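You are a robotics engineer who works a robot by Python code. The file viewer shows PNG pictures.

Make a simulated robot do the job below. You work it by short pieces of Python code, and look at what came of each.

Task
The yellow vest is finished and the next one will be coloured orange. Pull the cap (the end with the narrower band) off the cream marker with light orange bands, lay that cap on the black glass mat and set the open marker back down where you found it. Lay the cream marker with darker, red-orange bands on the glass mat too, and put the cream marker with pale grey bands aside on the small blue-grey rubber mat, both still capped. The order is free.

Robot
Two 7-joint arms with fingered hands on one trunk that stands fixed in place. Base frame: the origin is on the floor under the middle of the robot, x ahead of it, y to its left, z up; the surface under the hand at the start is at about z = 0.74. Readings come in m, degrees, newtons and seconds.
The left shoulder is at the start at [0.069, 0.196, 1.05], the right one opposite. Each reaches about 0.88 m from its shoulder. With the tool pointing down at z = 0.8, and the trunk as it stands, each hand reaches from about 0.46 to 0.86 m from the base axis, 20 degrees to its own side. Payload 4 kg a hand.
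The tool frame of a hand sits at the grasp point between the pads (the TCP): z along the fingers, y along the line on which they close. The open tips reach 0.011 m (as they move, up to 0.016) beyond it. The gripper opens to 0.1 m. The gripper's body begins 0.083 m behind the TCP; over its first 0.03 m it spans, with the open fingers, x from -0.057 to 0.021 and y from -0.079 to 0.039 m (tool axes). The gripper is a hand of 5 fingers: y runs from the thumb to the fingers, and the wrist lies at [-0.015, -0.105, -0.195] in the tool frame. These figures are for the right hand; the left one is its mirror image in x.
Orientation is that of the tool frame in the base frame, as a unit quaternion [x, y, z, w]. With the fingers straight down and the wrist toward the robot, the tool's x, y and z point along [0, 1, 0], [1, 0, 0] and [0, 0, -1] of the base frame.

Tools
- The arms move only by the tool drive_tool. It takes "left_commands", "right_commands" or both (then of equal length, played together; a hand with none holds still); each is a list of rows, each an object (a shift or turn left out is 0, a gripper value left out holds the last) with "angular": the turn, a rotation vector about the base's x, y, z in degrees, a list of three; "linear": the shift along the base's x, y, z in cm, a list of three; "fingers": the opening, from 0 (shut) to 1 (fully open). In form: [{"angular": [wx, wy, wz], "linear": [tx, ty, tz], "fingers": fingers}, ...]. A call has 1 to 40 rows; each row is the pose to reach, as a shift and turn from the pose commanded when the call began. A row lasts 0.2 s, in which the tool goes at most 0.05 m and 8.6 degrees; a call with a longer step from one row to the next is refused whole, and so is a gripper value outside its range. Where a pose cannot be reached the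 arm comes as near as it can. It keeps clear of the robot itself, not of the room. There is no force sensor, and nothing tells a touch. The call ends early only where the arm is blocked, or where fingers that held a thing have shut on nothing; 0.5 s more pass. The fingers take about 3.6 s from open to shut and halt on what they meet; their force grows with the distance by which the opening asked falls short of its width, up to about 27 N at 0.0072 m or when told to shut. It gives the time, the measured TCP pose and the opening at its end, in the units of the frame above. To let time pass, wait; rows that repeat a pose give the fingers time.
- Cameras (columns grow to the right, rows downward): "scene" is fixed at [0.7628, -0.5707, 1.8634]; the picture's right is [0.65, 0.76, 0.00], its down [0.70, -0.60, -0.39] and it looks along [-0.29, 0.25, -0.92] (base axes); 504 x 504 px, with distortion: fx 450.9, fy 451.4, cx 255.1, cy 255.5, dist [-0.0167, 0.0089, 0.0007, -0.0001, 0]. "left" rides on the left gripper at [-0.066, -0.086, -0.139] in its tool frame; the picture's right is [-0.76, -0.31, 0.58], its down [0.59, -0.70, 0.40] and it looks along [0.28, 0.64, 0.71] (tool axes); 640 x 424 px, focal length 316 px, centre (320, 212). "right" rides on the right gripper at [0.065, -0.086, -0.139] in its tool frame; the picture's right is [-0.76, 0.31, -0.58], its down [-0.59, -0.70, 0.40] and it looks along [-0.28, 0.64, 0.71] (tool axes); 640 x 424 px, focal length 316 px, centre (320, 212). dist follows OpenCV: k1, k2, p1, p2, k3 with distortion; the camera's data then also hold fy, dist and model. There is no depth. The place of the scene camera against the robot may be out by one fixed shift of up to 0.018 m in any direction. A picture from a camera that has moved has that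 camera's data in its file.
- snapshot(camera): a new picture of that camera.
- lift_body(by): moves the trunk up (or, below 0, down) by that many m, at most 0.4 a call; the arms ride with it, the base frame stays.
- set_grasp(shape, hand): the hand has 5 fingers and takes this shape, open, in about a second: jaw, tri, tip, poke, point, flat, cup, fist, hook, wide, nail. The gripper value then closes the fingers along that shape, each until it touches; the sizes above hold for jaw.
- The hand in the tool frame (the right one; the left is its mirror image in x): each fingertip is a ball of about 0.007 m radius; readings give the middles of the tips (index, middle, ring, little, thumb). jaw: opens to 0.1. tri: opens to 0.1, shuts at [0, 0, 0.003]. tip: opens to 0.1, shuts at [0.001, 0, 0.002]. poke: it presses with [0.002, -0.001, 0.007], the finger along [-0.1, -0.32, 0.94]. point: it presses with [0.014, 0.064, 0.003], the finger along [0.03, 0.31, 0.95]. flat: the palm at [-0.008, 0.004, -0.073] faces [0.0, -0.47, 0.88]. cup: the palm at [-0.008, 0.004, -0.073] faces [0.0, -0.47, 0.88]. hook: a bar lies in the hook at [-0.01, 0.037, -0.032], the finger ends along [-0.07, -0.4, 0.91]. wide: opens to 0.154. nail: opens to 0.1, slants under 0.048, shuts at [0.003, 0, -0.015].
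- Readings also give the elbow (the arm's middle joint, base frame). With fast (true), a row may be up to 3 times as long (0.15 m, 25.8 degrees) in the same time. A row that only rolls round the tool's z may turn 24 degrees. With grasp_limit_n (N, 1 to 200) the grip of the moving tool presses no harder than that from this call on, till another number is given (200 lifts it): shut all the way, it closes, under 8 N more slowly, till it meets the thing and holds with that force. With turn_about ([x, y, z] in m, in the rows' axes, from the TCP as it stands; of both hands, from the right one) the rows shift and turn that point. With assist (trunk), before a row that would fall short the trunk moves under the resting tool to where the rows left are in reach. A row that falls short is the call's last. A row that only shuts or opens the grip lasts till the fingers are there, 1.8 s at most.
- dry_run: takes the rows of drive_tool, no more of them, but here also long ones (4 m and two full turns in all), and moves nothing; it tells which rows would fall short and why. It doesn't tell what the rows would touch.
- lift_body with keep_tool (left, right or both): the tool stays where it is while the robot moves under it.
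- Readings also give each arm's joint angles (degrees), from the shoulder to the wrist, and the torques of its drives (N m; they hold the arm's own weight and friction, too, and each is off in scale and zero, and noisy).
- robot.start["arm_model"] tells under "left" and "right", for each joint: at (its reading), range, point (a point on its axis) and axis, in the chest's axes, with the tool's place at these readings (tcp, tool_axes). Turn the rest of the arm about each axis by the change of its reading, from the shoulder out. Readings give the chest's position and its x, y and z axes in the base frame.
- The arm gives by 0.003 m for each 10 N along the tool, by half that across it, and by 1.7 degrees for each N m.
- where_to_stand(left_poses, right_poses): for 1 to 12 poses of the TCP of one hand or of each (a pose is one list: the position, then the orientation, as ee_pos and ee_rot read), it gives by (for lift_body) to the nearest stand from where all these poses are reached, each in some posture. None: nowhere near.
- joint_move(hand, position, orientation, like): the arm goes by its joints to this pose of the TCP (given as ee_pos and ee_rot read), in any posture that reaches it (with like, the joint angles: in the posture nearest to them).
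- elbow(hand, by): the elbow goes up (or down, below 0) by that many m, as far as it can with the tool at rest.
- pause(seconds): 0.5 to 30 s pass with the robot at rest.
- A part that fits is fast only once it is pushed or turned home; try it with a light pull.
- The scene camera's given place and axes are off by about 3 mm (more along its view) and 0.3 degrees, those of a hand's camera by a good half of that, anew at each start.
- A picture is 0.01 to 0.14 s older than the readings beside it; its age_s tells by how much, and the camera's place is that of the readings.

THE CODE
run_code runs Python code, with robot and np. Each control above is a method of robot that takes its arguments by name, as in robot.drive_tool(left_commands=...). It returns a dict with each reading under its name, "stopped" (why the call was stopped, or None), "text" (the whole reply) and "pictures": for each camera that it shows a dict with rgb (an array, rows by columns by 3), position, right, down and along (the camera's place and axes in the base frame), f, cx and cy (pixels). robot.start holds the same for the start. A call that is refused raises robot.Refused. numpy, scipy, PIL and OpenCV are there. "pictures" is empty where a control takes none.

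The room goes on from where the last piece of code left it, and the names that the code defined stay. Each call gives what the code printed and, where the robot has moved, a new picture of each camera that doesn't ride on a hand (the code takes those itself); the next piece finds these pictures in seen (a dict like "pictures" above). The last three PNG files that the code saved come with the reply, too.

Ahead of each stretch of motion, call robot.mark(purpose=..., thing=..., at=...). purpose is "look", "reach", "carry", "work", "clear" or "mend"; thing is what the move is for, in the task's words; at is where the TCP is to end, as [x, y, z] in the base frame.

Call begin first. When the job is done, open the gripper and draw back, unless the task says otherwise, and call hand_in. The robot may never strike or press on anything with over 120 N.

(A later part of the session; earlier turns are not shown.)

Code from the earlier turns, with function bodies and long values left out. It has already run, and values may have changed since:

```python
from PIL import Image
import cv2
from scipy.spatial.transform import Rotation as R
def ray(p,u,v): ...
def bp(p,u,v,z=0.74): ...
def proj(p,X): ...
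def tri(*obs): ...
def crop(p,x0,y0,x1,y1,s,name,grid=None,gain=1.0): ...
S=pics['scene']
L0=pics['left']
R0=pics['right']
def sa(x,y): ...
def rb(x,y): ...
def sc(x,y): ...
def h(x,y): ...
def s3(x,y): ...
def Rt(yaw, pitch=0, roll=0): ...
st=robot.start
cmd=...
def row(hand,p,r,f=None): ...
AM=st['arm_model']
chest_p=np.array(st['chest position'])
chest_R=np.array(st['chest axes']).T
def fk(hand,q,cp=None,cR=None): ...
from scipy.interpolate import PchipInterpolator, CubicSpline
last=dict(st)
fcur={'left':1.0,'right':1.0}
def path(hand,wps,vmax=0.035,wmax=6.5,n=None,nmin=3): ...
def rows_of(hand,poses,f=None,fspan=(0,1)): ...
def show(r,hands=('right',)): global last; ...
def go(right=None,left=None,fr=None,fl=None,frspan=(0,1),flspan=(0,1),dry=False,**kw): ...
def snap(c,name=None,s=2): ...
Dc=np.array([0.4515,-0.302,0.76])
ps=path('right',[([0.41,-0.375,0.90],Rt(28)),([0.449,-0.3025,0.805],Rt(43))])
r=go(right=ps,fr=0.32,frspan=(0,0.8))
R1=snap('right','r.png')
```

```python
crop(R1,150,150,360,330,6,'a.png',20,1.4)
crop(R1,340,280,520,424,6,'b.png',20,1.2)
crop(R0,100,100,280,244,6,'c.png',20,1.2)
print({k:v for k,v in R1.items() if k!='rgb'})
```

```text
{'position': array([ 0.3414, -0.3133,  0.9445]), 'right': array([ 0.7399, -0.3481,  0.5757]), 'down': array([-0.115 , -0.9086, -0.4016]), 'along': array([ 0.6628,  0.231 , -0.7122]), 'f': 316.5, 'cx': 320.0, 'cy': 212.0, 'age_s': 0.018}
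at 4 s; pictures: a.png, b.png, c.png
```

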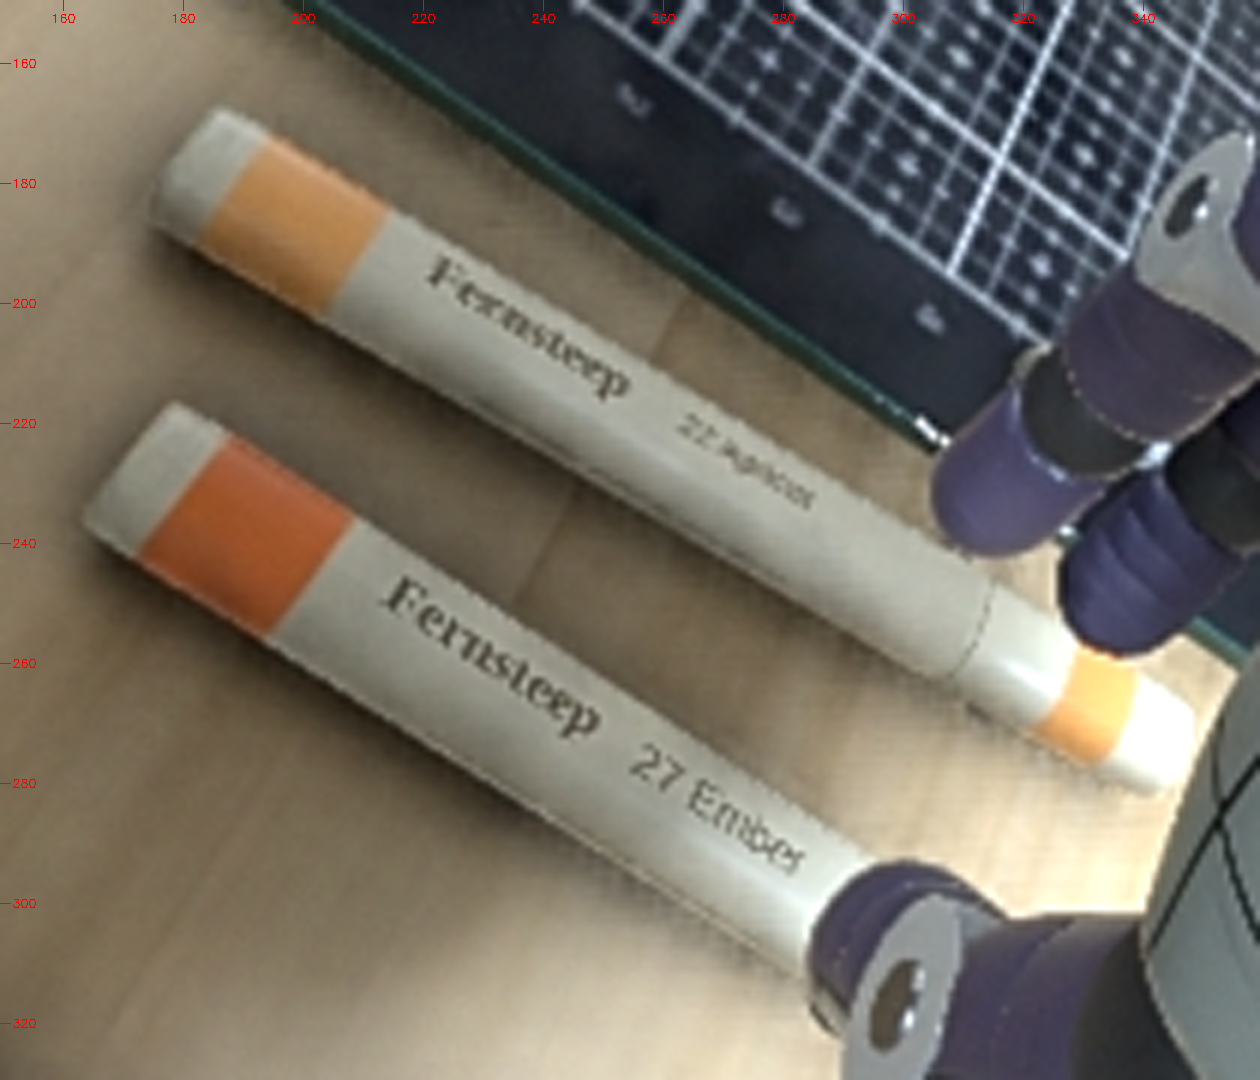

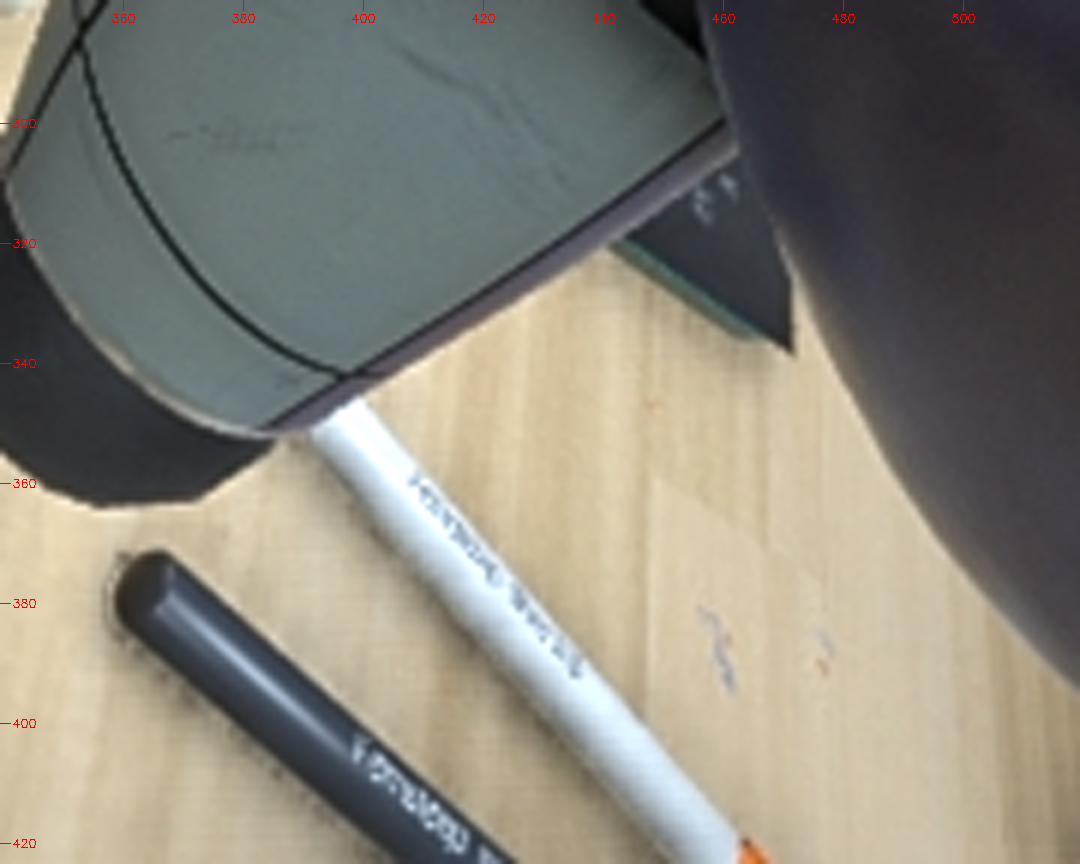

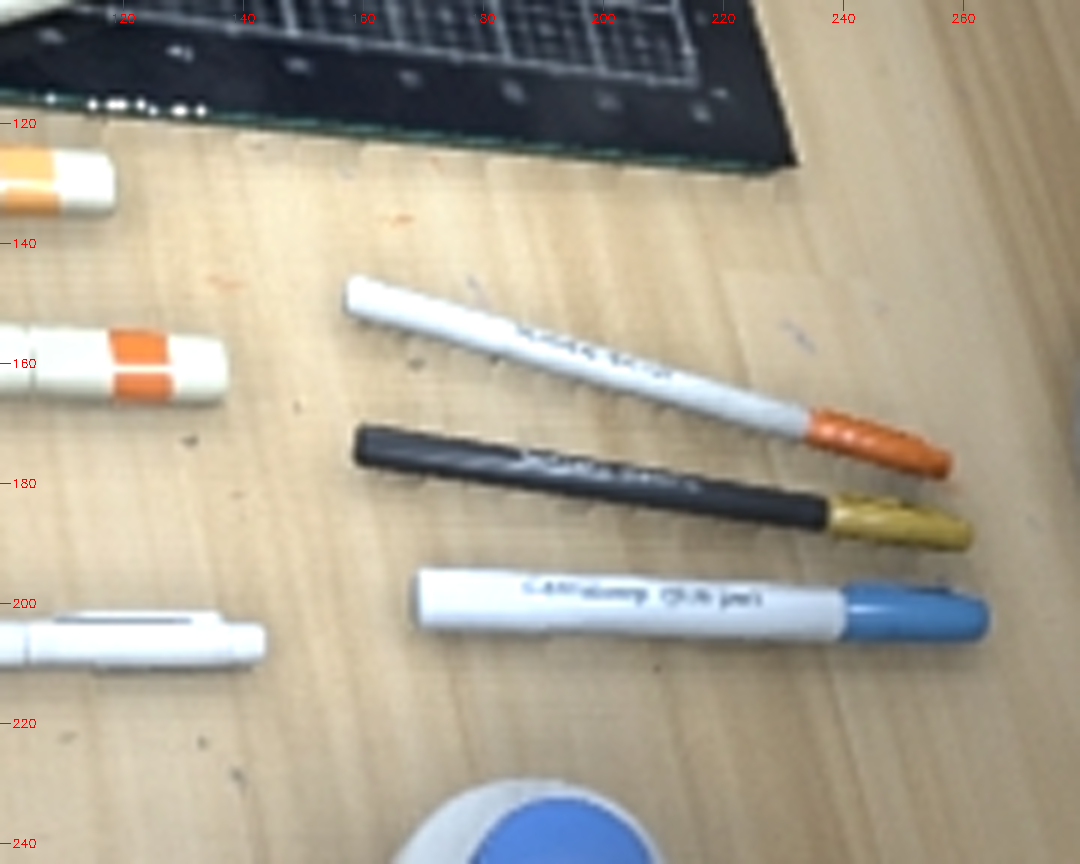

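```python
def ortho(p,z,x0=0.3,x1=0.8,y0=-0.55,y1=0.0,res=0.0005):
    xs=np.arange(x1,x0,-res);ys=np.arange(y1,y0,-res)
    Y,X=np.meshgrid(ys,xs)
    P=np.c_[X.ravel(),Y.ravel(),np.full(X.size,z)]
    uv=proj(p,P).astype(np.float32)
    uv[((P-p['position'])@p['along'])<0.01]=-10
    return cv2.remap(p['rgb'],uv[:,0].reshape(X.shape),uv[:,1].reshape(X.shape),cv2.INTER_CUBIC)
def ortho_save(p,z,name,x0=0.3,x1=0.8,y0=-0.55,y1=0.0,res=0.0005,step=0.05,gain=1.2,pts=()):
    a=np.clip(ortho(p,z,x0,x1,y0,y1,res)*gain,0,255).astype(np.uint8)
    for x in np.arange(np.ceil(x0/step)*step,x1,step):
        for y in np.arange(np.ceil(y0/step)*step,y1,step):
            c=(int(round((y1-y)/res)),int(round((x1-x)/res))); cv2.drawMarker(a,c,(255,0,0),0,6,1)
            cv2.putText(a,'%.2f'%y,(c[0]-20,12),0,0.4,(255,0,0),1)
        cv2.putText(a,'%.2f'%x,(2,c[1]+4),0,0.4,(255,0,0),1)
    for q in pts: cv2.circle(a,(int(round((y1-q[1])/res)),int(round((x1-q[0])/res))),int(0.007/res),(0,255,0),1)
    Image.fromarray(a).save(name)
ortho_save(R0,0.748,'a.png');ortho_save(R1,0.748,'b.png');ortho_save(S,0.748,'c.png')
def c6(x0,y0,x,y,s=6): return (x0+x/s-0.5,y0+y/s-0.5)
print(tri((R1,*c6(340,280,794,356)),(R0,*c6(100,100,798,164))))
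print(tri((R1,*c6(340,280,720,650)),(R0,*c6(100,100,799,334))))
print(tri((R1,*c6(340,280,825,640)),(R0,*c6(100,100,882,306))))
print(tri((R1,*h(655,708)),(R0,*c6(100,100,191,441))))
print(tri((R1,*h(313,233)),(S,*sa(634,52))))
print(tri((R1,*h(413,238)),(S,*sa(715,145))))
for t in last['right_fingertips']: print(proj(R1,np.array(last['right_ee_pos'])+R.from_quat(last['right_ee_rot']).apply(t)))
print(c6(150,150,993,495),c6(150,150,1120,595))
```

```text
(array([ 0.6638, -0.4124,  0.747 ]), [np.float64(0.000555865126938738), np.float64(0.0005558651269387856)])
(array([ 0.6198, -0.4416,  0.7398]), [np.float64(0.00035737150189261703), np.float64(0.0003573715018924032)])
(array([ 0.6493, -0.4541,  0.7381]), [np.float64(4.271286976208395e-05), np.float64(4.271286976201113e-05)])
(array([ 0.49  , -0.3566,  0.7366]), [np.float64(7.884411858253698e-05), np.float64(7.884411858245677e-05)])
(array([ 0.4101, -0.1649,  0.7512]), [np.float64(0.0009895397447212974), np.float64(0.0009895397447214134)])
(array([ 0.4449, -0.1663,  0.7527]), [np.float64(0.002317822505057879), np.float64(0.002317822505057879)])
[310.4796 237.4466]
[331.3958 253.5555]
[393.1358 310.8273]
[421.8677 316.7985]
[294.1506 317.1381]
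(315.0, 232.0) (336.16666666666663, 248.66666666666669)
at 4 s; pictures: a.png, b.png, c.png
```

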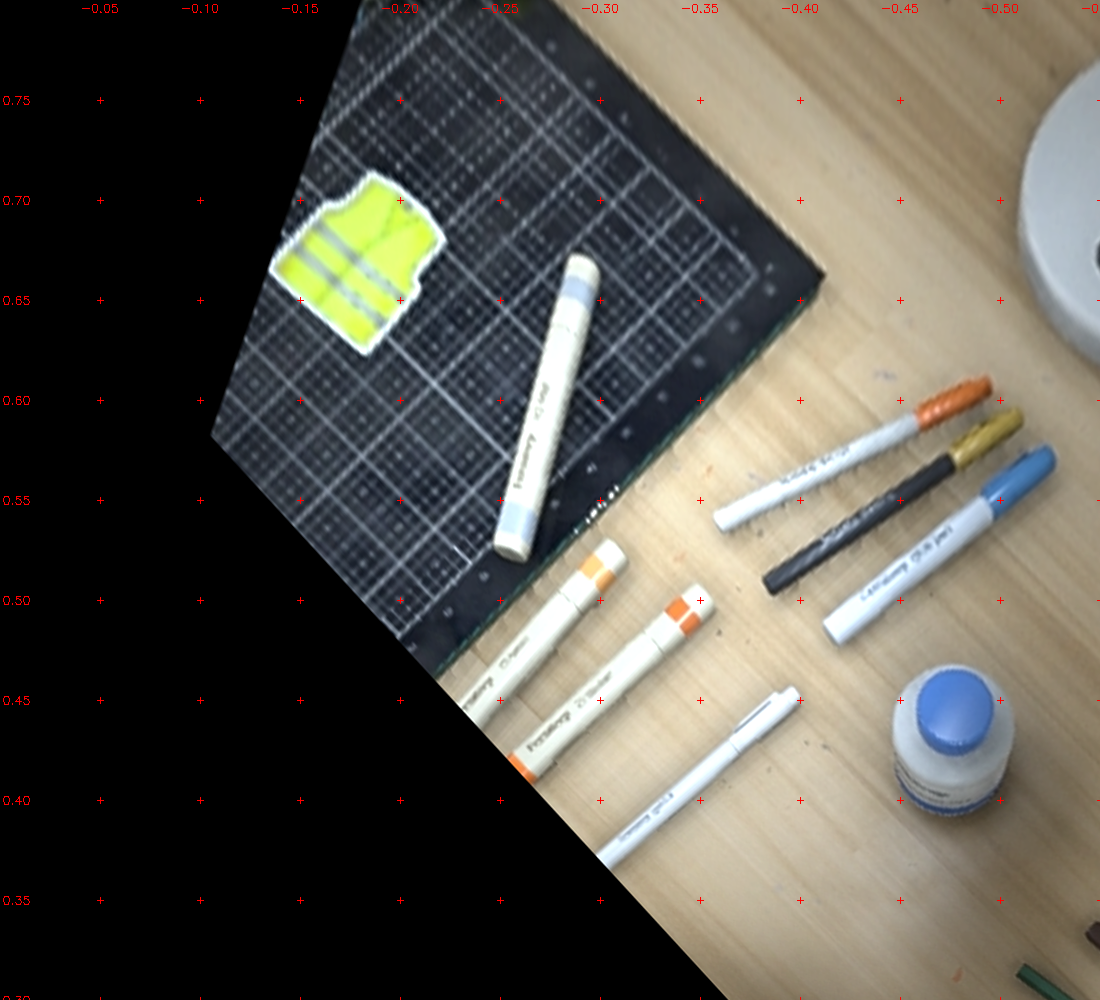

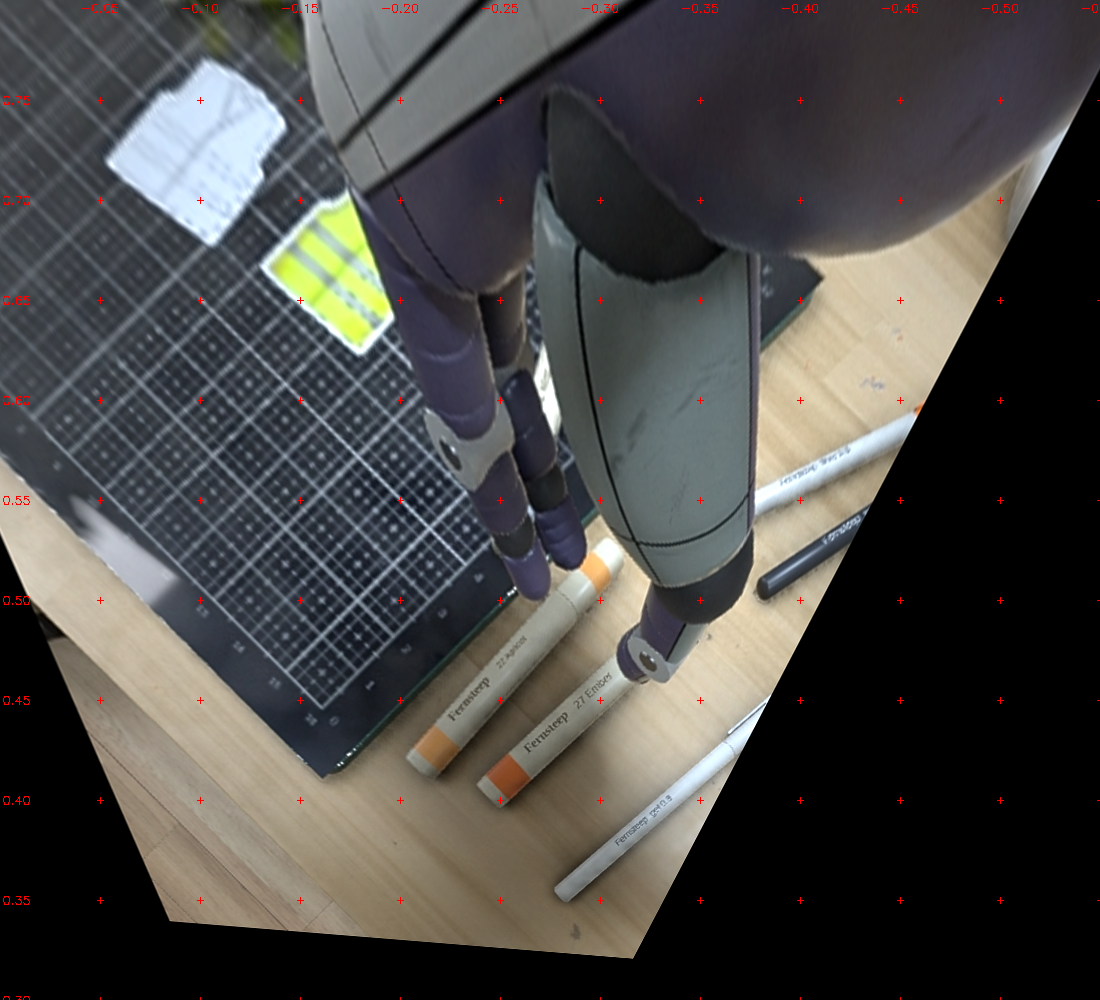

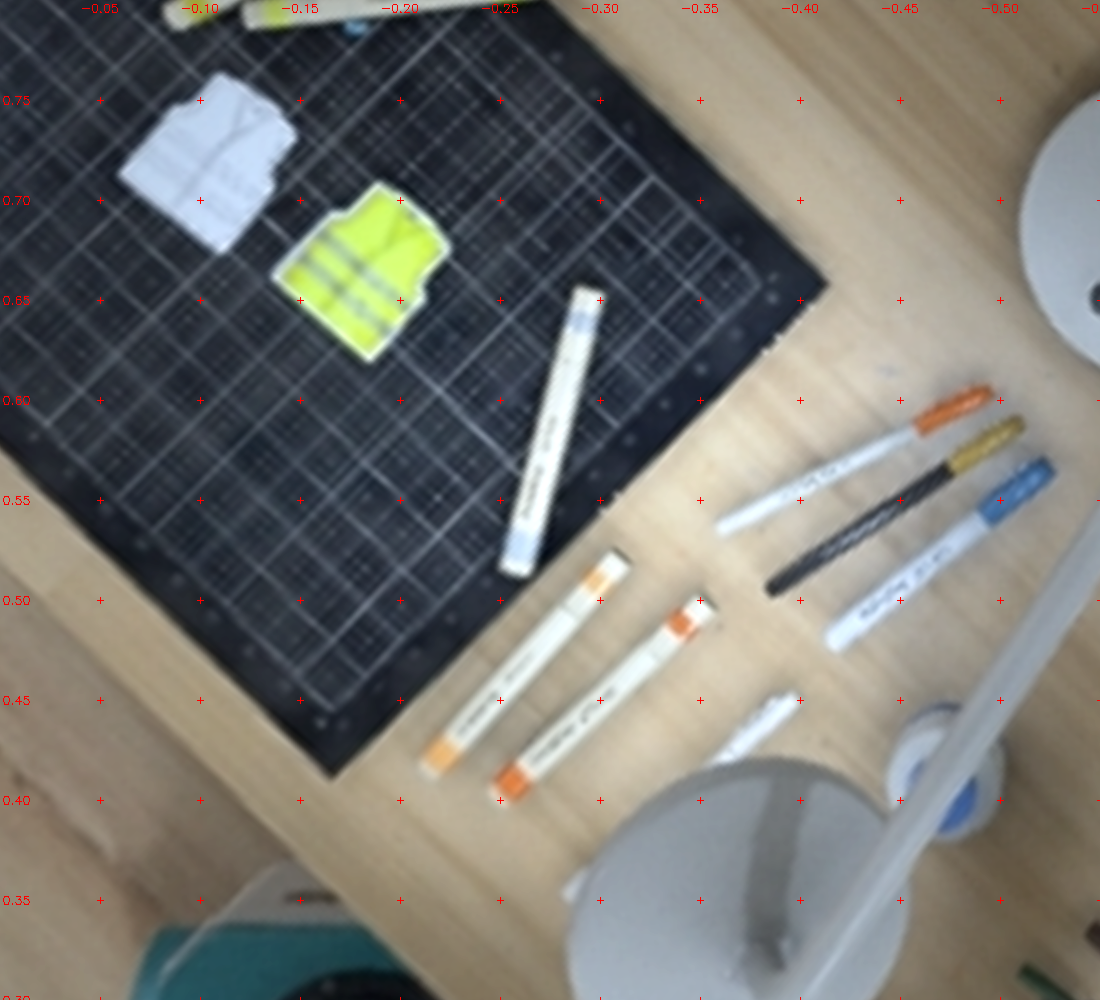

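```python
def tiles(items,name,hw=12,s=10):
    ims=[]
    for p,(u,v) in items:
        M=np.array([[1/s,0,u-hw],[0,1/s,v-hw]])
        a=cv2.warpAffine(p['rgb'],M,(2*hw*s,2*hw*s),flags=cv2.INTER_CUBIC|cv2.WARP_INVERSE_MAP)
        a=np.clip(a*1.3,0,255).astype(np.uint8)
        cv2.drawMarker(a,(hw*s,hw*s),(255,0,0),0,14,1); cv2.putText(a,'%d %.1f %.1f'%(len(ims),u,v),(2,12),0,0.45,(255,0,0),1)
        ims.append(a)
    while len(ims)%6: ims.append(np.zeros_like(ims[0]))
    Image.fromarray(np.vstack([np.hstack(ims[i:i+6]) for i in range(0,len(ims),6)])).save(name)
cams={'S':S,'L0':L0,'R0':R0,'R1':R1}
obs={
('mat','c4'):{'S':sc(579,728),'R0':c6(100,100,798,164),'R1':c6(340,280,794,356)},
('mat','c1'):{'S':sa(634,52),'R1':h(313,233)},
('mat','c3'):{'S':s3(1390,1137),'L0':h(733,325),'R1':h(934,222)},
('vest','y1'):{'S':s3(995,884),'L0':h(1107,601),'R0':h(166,70),'R1':h(760,319)},
('vest','y2'):{'S':s3(1073,884),'L0':h(980,581),'R0':h(151,3),'R1':h(743,228)},
('vest','w1'):{'S':s3(1100,875),'L0':h(938,586),'R1':h(738,194)},
('vest','w2'):{'S':s3(1177,872),'L0':h(841,575),'R1':h(747,142)},
('tab','s1'):{'R1':c6(340,280,720,650),'R0':c6(100,100,799,334),'S':sc(477,699)},
('tab','s2'):{'R1':c6(340,280,825,640),'R0':c6(100,100,882,306)},
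('tab','s3'):{'R1':h(655,708),'R0':c6(100,100,191,441),'S':sa(275,704)},
('blue','b2'):{'S':s3(478,1006),'R0':h(499,621)},
('blue','b3'):{'S':s3(456,1157),'R0':h(637,579)},
}
obs[('vest','y1')]['R1']=h(726,292)
tiles([(cams[c],uv) for k,o in obs.items() for c,uv in o.items()],'a.png')
print([(i,x) for i,x in enumerate([(k[1],c) for k,o in obs.items() for c,uv in o.items()])])
```

```text
[(0, ('c4', 'S')), (1, ('c4', 'R0')), (2, ('c4', 'R1')), (3, ('c1', 'S')), (4, ('c1', 'R1')), (5, ('c3', 'S')), (6, ('c3', 'L0')), (7, ('c3', 'R1')), (8, ('y1', 'S')), (9, ('y1', 'L0')), (10, ('y1', 'R0')), (11, ('y1', 'R1')), (12, ('y2', 'S')), (13, ('y2', 'L0')), (14, ('y2', 'R0')), (15, ('y2', 'R1')), (16, ('w1', 'S')), (17, ('w1', 'L0')), (18, ('w1', 'R1')), (19, ('w2', 'S')), (20, ('w2', 'L0')), (21, ('w2', 'R1')), (22, ('s1', 'R1')), (23, ('s1', 'R0')), (24, ('s1', 'S')), (25, ('s2', 'R1')), (26, ('s2', 'R0')), (27, ('s3', 'R1')), (28, ('s3', 'R0')), (29, ('s3', 'S')), (30, ('b2', 'S')), (31, ('b2', 'R0')), (32, ('b3', 'S')), (33, ('b3', 'R0'))]
at 4 s; pictures: a.png
```

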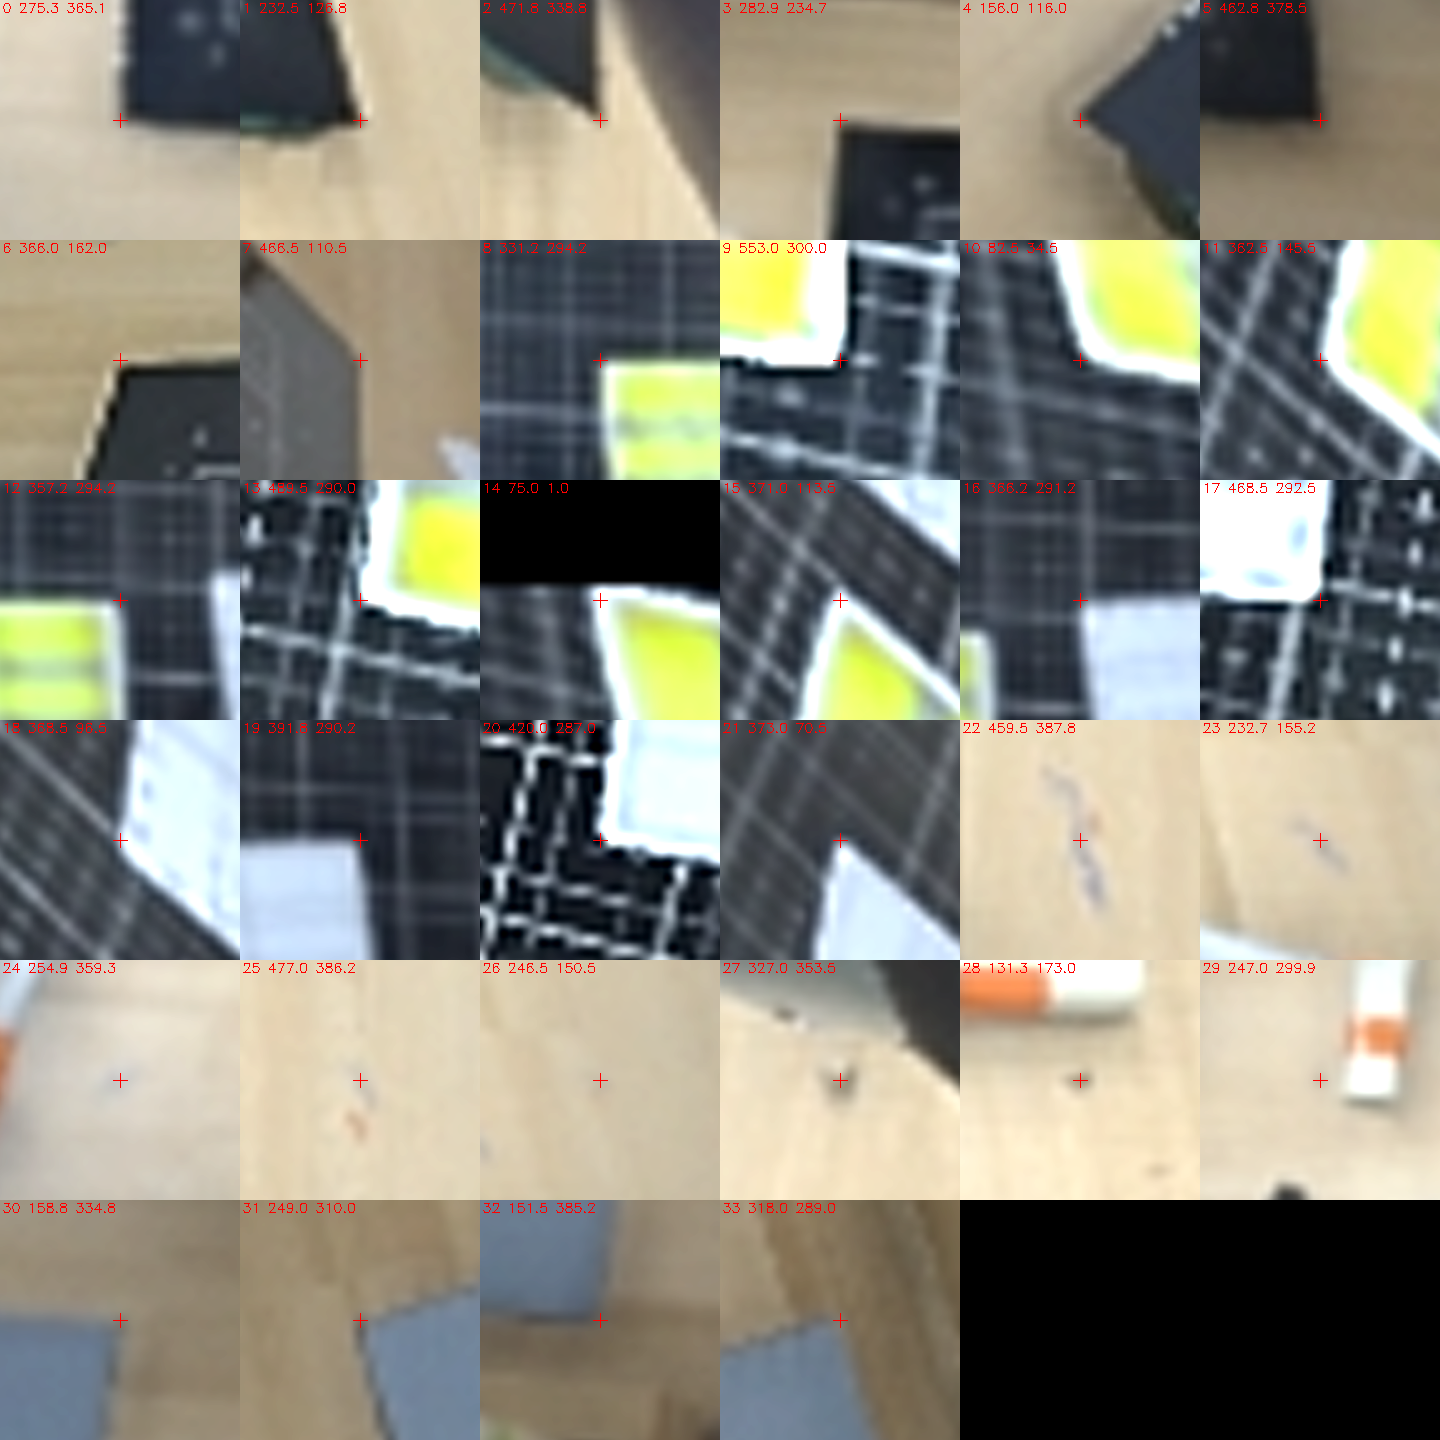

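```python
from scipy.optimize import least_squares
obs[('mat','c1')]['S']=(282.8,235.0)
obs[('mat','c3')]['L0']=(366,162.6); obs[('mat','c3')]['R1']=(466.5,109.5)
obs[('tab','s1')]['S']=(254.1,359.6); obs[('tab','s3')].pop('S',None)
obs[('vest','y2')]['R0']=(73.5,-0.8); obs[('vest','y1')]['R1']=(362.5,146.3);obs[('vest','y2')]['R1']=(370.7,112.3);obs[('vest','w1')]['R1']=(368.3,97.5)
obs[('vest','y1')]['L0']=(553.3,300.7)
group={'S':0,'L0':1,'R0':2,'R1':2}
def adj(p,d):
    q=dict(p);M=np.array([p['right'],p['down'],p['along']]).T
    q['position']=p['position']+M@d[:3]
    M2=M@R.from_rotvec(d[3:6]).as_matrix(); q['right'],q['down'],q['along']=M2.T
    return q
def ba():
    keys=list(obs);cn=list(cams);nc=len(cn)
    def unpack(x):
        G=x[:18].reshape(3,6);Z=x[18:21];C=x[21:21+6*nc].reshape(nc,6);P=x[21+6*nc:].reshape(-1,2)
        return G,Z,C,P
    def res(x):
        G,Z,C,P=unpack(x);out=[]
        cc={c:adj(cams[c],G[group[c]]+C[i]) for i,c in enumerate(cn)}
        zz={'tab':Z[0],'mat':Z[1],'vest':Z[1]+0.0004,'blue':Z[2]}
        for k,p in zip(keys,P):
            for c,uv in obs[k].items(): out+=list((proj(cc[c],[p[0],p[1],zz[k[0]]])-uv)/0.5)
        out+=list(G[0,:3]/0.008)+list(G[0,3:]/np.radians(0.3))
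        for g in (1,2): out+=list(G[g,:3]/0.0018)+list(G[g,3:]/np.radians(0.2))
        out+=list(C[:,:3].ravel()/0.0004)+list(C[:,3:].ravel()/np.radians(0.08))
        out+=[(Z[2]-Z[0]-0.002)/0.002,(Z[1]-Z[0]-0.005)/0.003]
        return np.array(out)
    x0=np.r_[np.zeros(18),0.74,0.745,0.742,np.zeros(6*nc),np.array([bp(cams[list(obs[k])[0]],*list(obs[k].values())[0])[:2] for k in keys]).ravel()]
    s=least_squares(res,x0,x_scale=0.001)
    cov=np.linalg.inv(s.jac.T@s.jac);sd=np.sqrt(np.diag(cov))
    G,Z,C,P=unpack(s.x)
    print('cost',s.cost,len(s.fun)-len(x0));print(G);print('Z',Z,sd[18:21])
    for k,p in zip(keys,P):print(k,p)
    return G,Z,{c:adj(cams[c],G[group[c]]+C[i]) for i,c in enumerate(cn)}
G,Z,CC=ba()
```

```text
cost 11.18269816536783 41
[[ 0.0024 -0.0029 -0.0022 -0.0006 -0.0022 -0.001 ]
 [-0.0007 -0.0004  0.0019  0.0003 -0.0012  0.0008]
 [-0.0006  0.001  -0.0019 -0.0021 -0.0022 -0.0002]]
Z [0.7426 0.7496 0.7452] [0.0021 0.0021 0.0025]
('mat', 'c4') [ 0.6569 -0.4127]
('mat', 'c1') [ 0.4081 -0.164 ]
('mat', 'c3') [ 0.9779 -0.0915]
('vest', 'y1') [ 0.6158 -0.1833]
('vest', 'y2') [ 0.6602 -0.1335]
('vest', 'w1') [ 0.6703 -0.1095]
('vest', 'w2') [ 0.7114 -0.0572]
('tab', 's1') [ 0.6133 -0.4415]
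('tab', 's2') [ 0.6409 -0.4528]
('tab', 's3') [ 0.4835 -0.357 ]
('blue', 'b2') [ 0.4097 -0.585 ]
('blue', 'b3') [ 0.4965 -0.6724]
at 4 s; pictures: none, as the robot has not moved
```

```python
ra=lambda x,y:c6(150,150,x,y)
# silhouette points (side +1 = left/far side, -1 = near side)
sil={'D':[('R1',ra(230,432),1),('R1',ra(355,513),1),('R1',ra(600,678),1),('R1',ra(872,862),1),('R1',ra(137,556),-1),('R1',ra(268,642),-1),('R1',ra(560,826),-1),('R1',ra(800,978),-1),
 ('R0',rb(28,490),1),('R0',rb(28,565),-1),('R0',rb(618,525),1),('R0',rb(618,584),-1),('S',sa(407,283),1),('S',sa(348,278),-1),('S',sa(365,630),1),('S',sa(307,625),-1)],
 'L':[('R1',ra(272,135),1),('R1',ra(388,207),1),('R1',ra(997,585),1),('R1',ra(1137,672),1),('R1',ra(200,247),-1),('R1',ra(325,320),-1),('R1',ra(940,676),-1),('R1',ra(1095,765),-1),
 ('R0',rb(425,367),1),('R0',rb(430,424),-1),('R0',rb(545,374),1),('R0',rb(548,428),-1),('S',sa(540,245),1),('S',sa(486,245),-1),('S',sa(535,590),1),('S',sa(480,590),-1)],
 'G':[('R0',rb(457,211),1),('R0',rb(490,274),-1),('R0',rb(822,114),1),('R0',rb(845,166),-1),('S',sa(704,597),1),('S',sa(655,625),-1),('S',sa(885,938),1),('S',sa(835,965),-1)]}
init={'D':(0.4515,-0.302,-46.9),'L':(0.469,-0.262,-42.5),'G':(0.586,-0.278,-15)}
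def fit(nexp=2.0,zt=0.7426,zm=0.7496):
    def res(x):
        a,b=x[:2];out=[]
        for i,k in enumerate(sil):
            off,th=x[2+2*i:4+2*i];th=np.radians(init[k][2])+th
            ax=np.array([np.cos(th),np.sin(th),0]);n=np.array([-np.sin(th),np.cos(th),0])
            c=np.array([init[k][0],init[k][1],(zm if k=='G' else zt)+b])+off*n
            for cn,uv,sg in sil[k]:
                o,d=ray(CC[cn],*uv);m=np.cross(ax,d);m/=np.linalg.norm(m)
                if m@n*sg<0:m=-m
                q=nexp/(nexp-1)
                out.append((m@(o-c)-(abs(a*(m@n))**q+abs(b*m[2])**q)**(1/q))/(np.linalg.norm(o-c)/CC[cn]['f']))
        return np.array(out)
    s=least_squares(res,np.r_[0.008,0.006,np.zeros(6)],x_scale=0.001)
    print('a,b',s.x[:2],'rms px',np.sqrt(np.mean(s.fun**2)))
    for i,k in enumerate(sil):
        off,th=s.x[2+2*i:4+2*i];th=np.radians(init[k][2])+th
        print(k,np.array(init[k][:2])+off*np.array([-np.sin(th),np.cos(th)]),np.degrees(th))
fit(2);fit(3)
for k,a in dict(Lnear=sa(515,163),Lfar=sa(506,684),Lseam=sa(508,546),Dnear=sa(383,208),Dfar=sa(325,722)).items(): print(k,bp(CC['S'],*a,0.751))
for k,a in dict(Gnear=sa(642,530),Gfar=sa(907,1032)).items(): print(k,bp(CC['S'],*a,0.758))
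for k,a in dict(Lnear=ra(190,152),Lseam=ra(982,630),Lfar=ra(1192,750),Dnear=ra(133,460)).items(): print(k,bp(CC['R1'],*a,0.754))
```

```text
a,b [0.0076 0.0072] rms px 0.3806517677984961
D [ 0.4514 -0.3021] -47.34926371991338
L [ 0.4691 -0.2619] -41.91216953589939
G [ 0.5861 -0.2776] -14.979285077599586
a,b [0.0071 0.0063] rms px 0.450365955178751
D [ 0.4517 -0.3018] -47.35155548871214
L [ 0.4694 -0.2615] -41.90311608172779
G [ 0.5862 -0.2772] -14.966330890783999
Lnear [ 0.4121 -0.2111  0.751 ]
Lfar [ 0.5208 -0.3105  0.751 ]
Lseam [ 0.493  -0.2851  0.751 ]
Dnear [ 0.3988 -0.2469  0.751 ]
Dfar [ 0.498  -0.3525  0.751 ]
Gnear [ 0.5141 -0.2576  0.758 ]
Gfar [ 0.6552 -0.2963  0.758 ]
Lnear [ 0.4122 -0.2128  0.754 ]
Lseam [ 0.4938 -0.2863  0.754 ]
Lfar [ 0.521  -0.3095  0.754 ]
Dnear [ 0.3984 -0.2473  0.754 ]
at 4 s; pictures: none, as the robot has not moved
```

```python
Dg=np.array([0.449,-0.2984,0.7555])
robot.mark(purpose='reach',thing='cream marker with red-orange bands',at=Dg.tolist())
r=go(right=path('right',[(Dg,Rt(42.8))],vmax=0.014),fr=0.28,frspan=(0,0.4))
R2=snap('right','a.png')
r=go(right=[cmd['right']],fr=0.0,grasp_limit_n=12)
R3=snap('right','b.png')
```

```text
t 5.1 stopped None
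right pos [ 0.4492 -0.2975  0.7545] err [ 0.0002  0.0009 -0.001 ] rot err [0.1508 0.0591 0.0659] w 0.0287
 q [-26.2, 103.6, 10.2, 121.5, 92.9, -25.1, -10.3] tau [7.37, 10.02, 7.35, 1.28, 0.22, 0.81, 0.1] elbow [0.1451, -0.5276, 1.1032]
 tips tool [[0.0087, 0.0211, 0.0038], [-0.0093, 0.0211, 0.004], [-0.0232, -0.0167, -0.0415], [-0.0341, -0.0162, -0.0482], [-0.0002, -0.0213, 0.0024]]
 tips base [[0.4587, -0.2768, 0.7507], [0.471, -0.29, 0.7505], [0.4528, -0.326, 0.7959], [0.4606, -0.3336, 0.8026], [0.4337, -0.3121, 0.7521]]
t 7.2 stopped None
right pos [ 0.45   -0.2969  0.7582] err [0.001  0.0015 0.0027] rot err [ 0.1641 -0.1968  0.1709] w 0.0068
 q [-25.7, 103.4, 10.2, 121.6, 93.1, -25.5, -10.4] tau [4.74, 9.25, 6.27, 2.04, -0.07, 0.25, 0.11] elbow [0.1428, -0.5287, 1.1019]
 tips tool [[0.008, 0.0055, 0.0014], [-0.0087, 0.0075, 0.0022], [-0.0233, -0.017, -0.0477], [-0.0318, -0.0173, -0.0556], [-0.0003, -0.0089, 0.0004]]
 tips base [[0.4486, -0.2873, 0.7568], [0.4614, -0.2981, 0.756], [0.4533, -0.3257, 0.8058], [0.4588, -0.3321, 0.8137], [0.4437, -0.3032, 0.7578]]
at 7 s; pictures: scene, a.png, b.png
```

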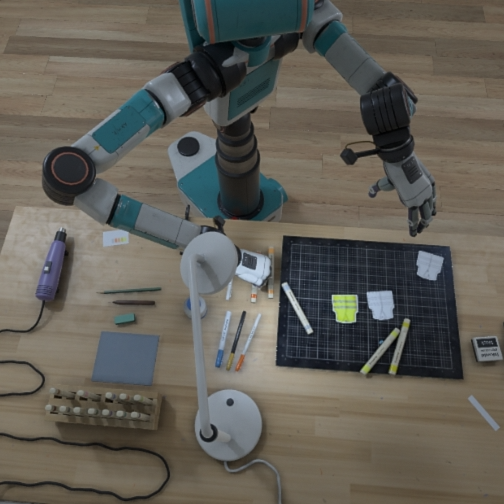

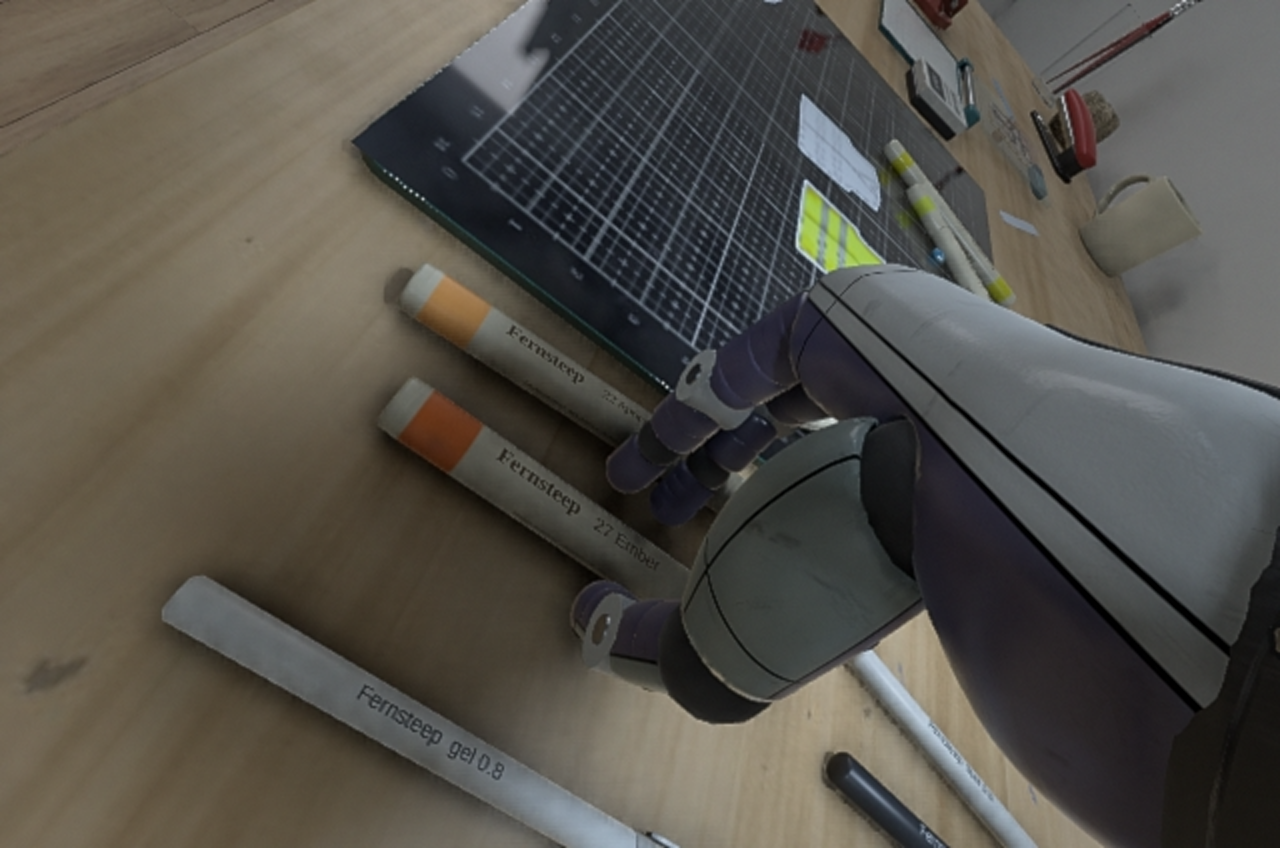

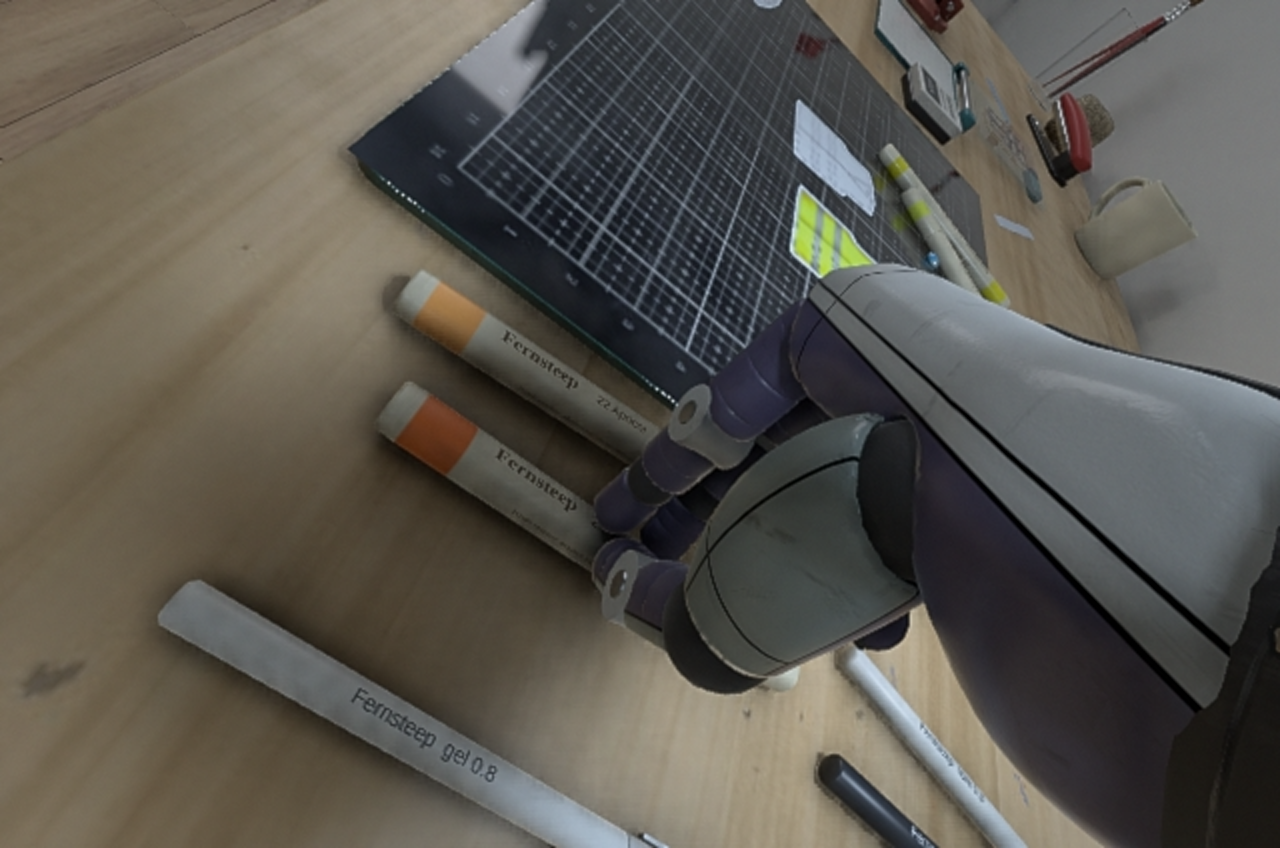

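```python
cams['R2']=R2;group['R2']=2
obs[('mat','c1')]['R2']=h(352,142)
obs[('vest','y1')]['R2']=h(796,244);obs[('vest','y2')]['R2']=h(806,178)
obs[('vest','w1')]['R2']=h(798,146);obs[('vest','w2')]['R2']=h(802,93)
obs[('tab','s4')]={'R1':h(224,324),'R2':h(247,240)}
obs[('tab','s5')]={'R1':h(68,681),'R2':h(52,675)}
items=[(cams[c],uv) for k,o in obs.items() if 'R2' in o for c,uv in o.items() if c in('R1','R2')]
tiles(items,'a.png',hw=20,s=6)
ortho_save(R1,0.74,'b.png',0.3,0.55,-0.4,-0.1,0.00025,gain=1.4);ortho_save(R2,0.74,'c.png',0.3,0.55,-0.4,-0.1,0.00025,gain=1.8)
```

```text
at 7 s; pictures: a.png, b.png, c.png
```

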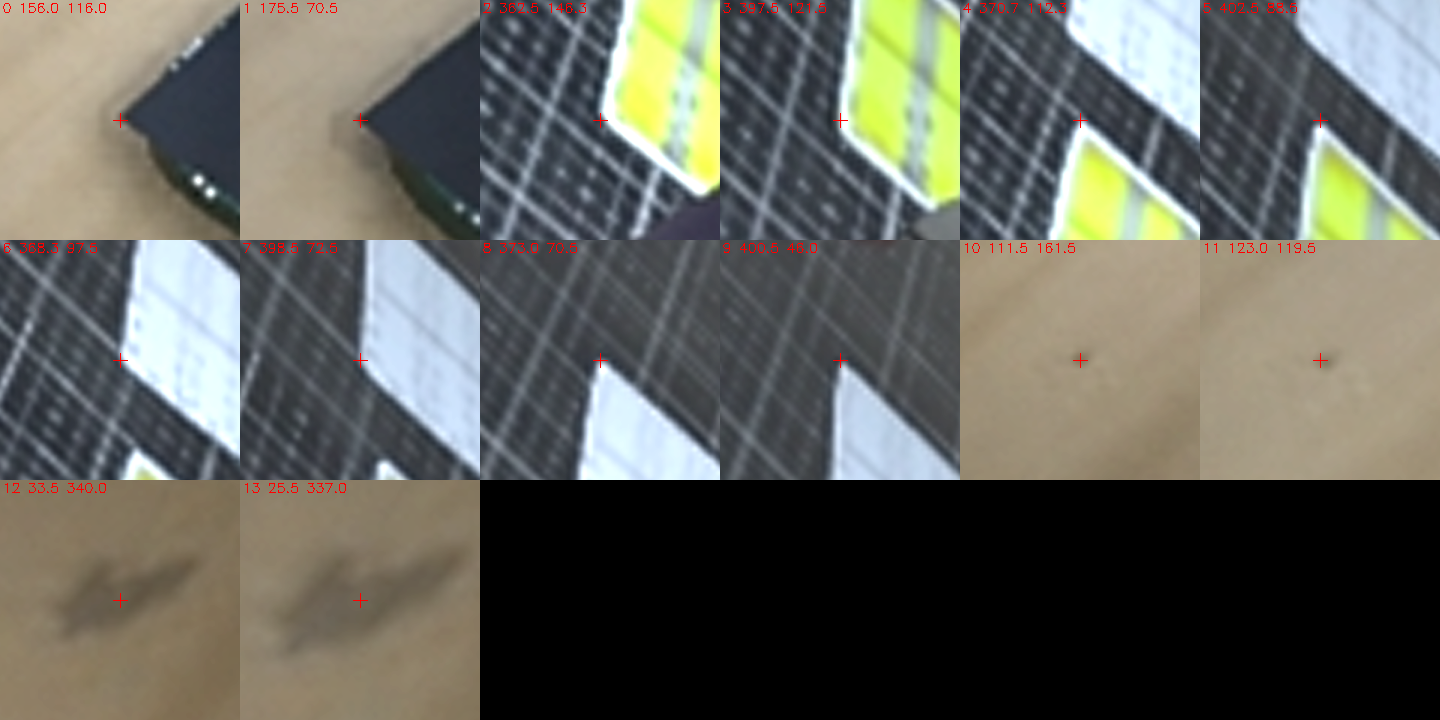

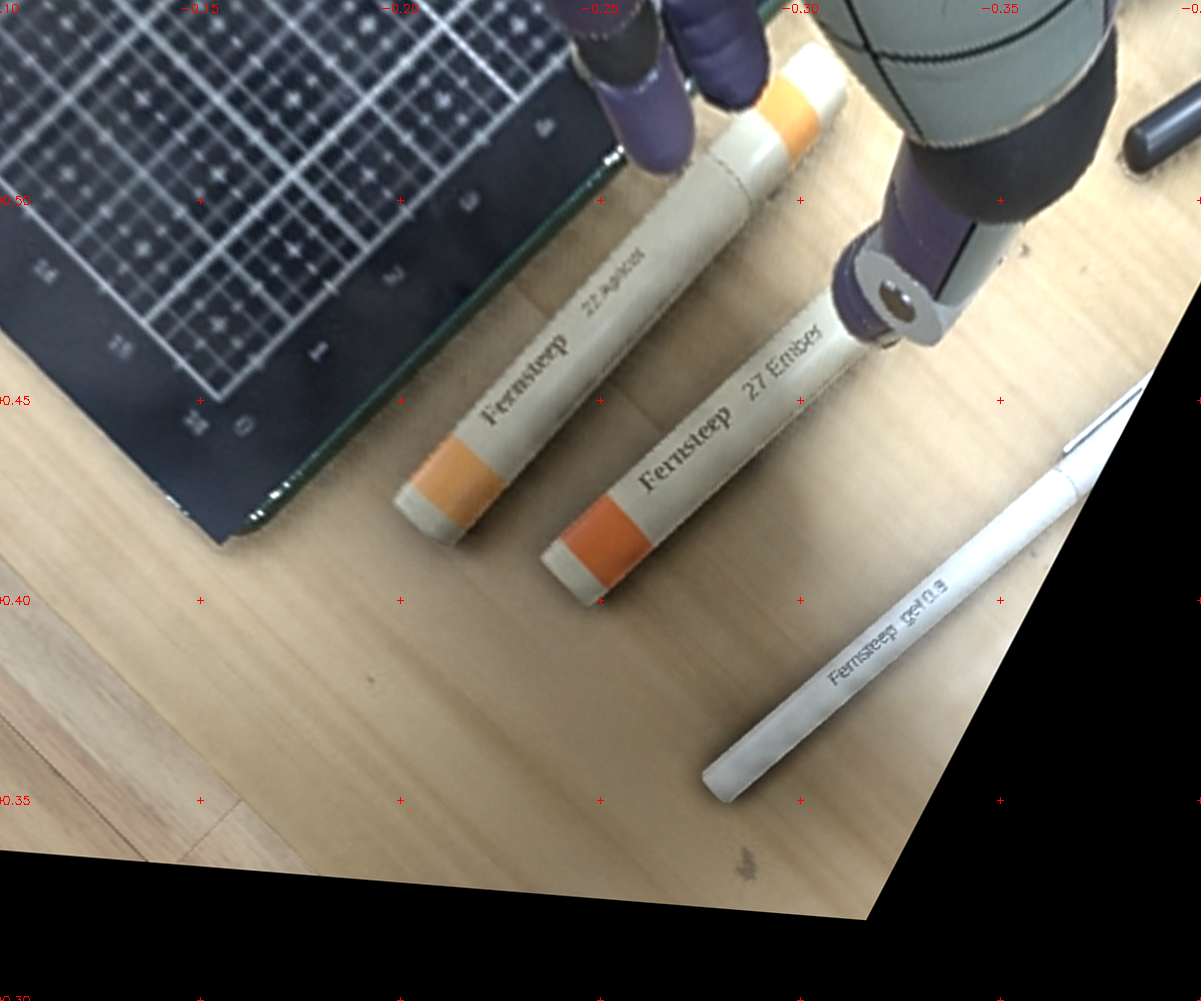

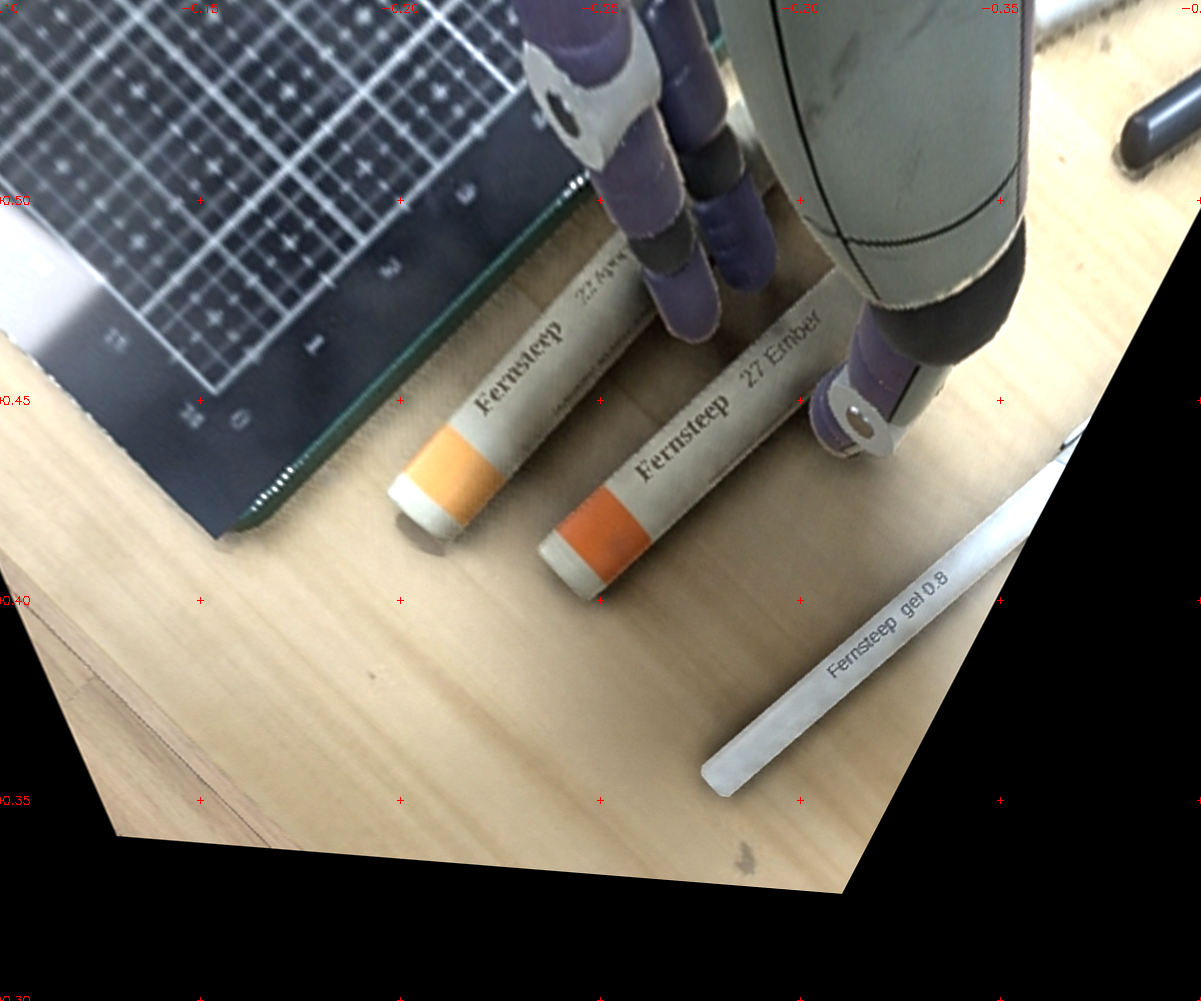

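```python
Dg=np.array([0.449,-0.2988,0.7505])
robot.mark(purpose='mend',thing='cream marker with red-orange bands',at=Dg.tolist())
p0,r0=cmd['right']
ps=[(p0+(Dg-p0)*a,r0) for a in (0.0,0.5,1.0)]
r=go(right=ps,fr=0.26,frspan=(0,0.3))
R4=snap('right','a.png')
```

```text
t 8.9 stopped None
right pos [ 0.4502 -0.2988  0.7528] err [0.0012 0.     0.0023] rot err [ 0.21   -0.0917  0.1709] w 0.0249
 q [-27.3, 104.0, 10.5, 121.2, 92.7, -24.3, -10.3] tau [5.34, 9.02, 6.09, 2.42, -0.05, 0.57, 0.11] elbow [0.1478, -0.5263, 1.1008]
 tips tool [[0.0086, 0.0194, 0.0049], [-0.009, 0.0197, 0.0043], [-0.023, -0.0155, -0.0405], [-0.0335, -0.0157, -0.0492], [0.0004, -0.022, 0.0031]]
 tips base [[0.4585, -0.2793, 0.748], [0.4708, -0.2919, 0.7486], [0.4545, -0.3263, 0.7932], [0.4615, -0.3342, 0.8019], [0.4338, -0.3135, 0.7496]]
at 9 s; pictures: scene, a.png
```

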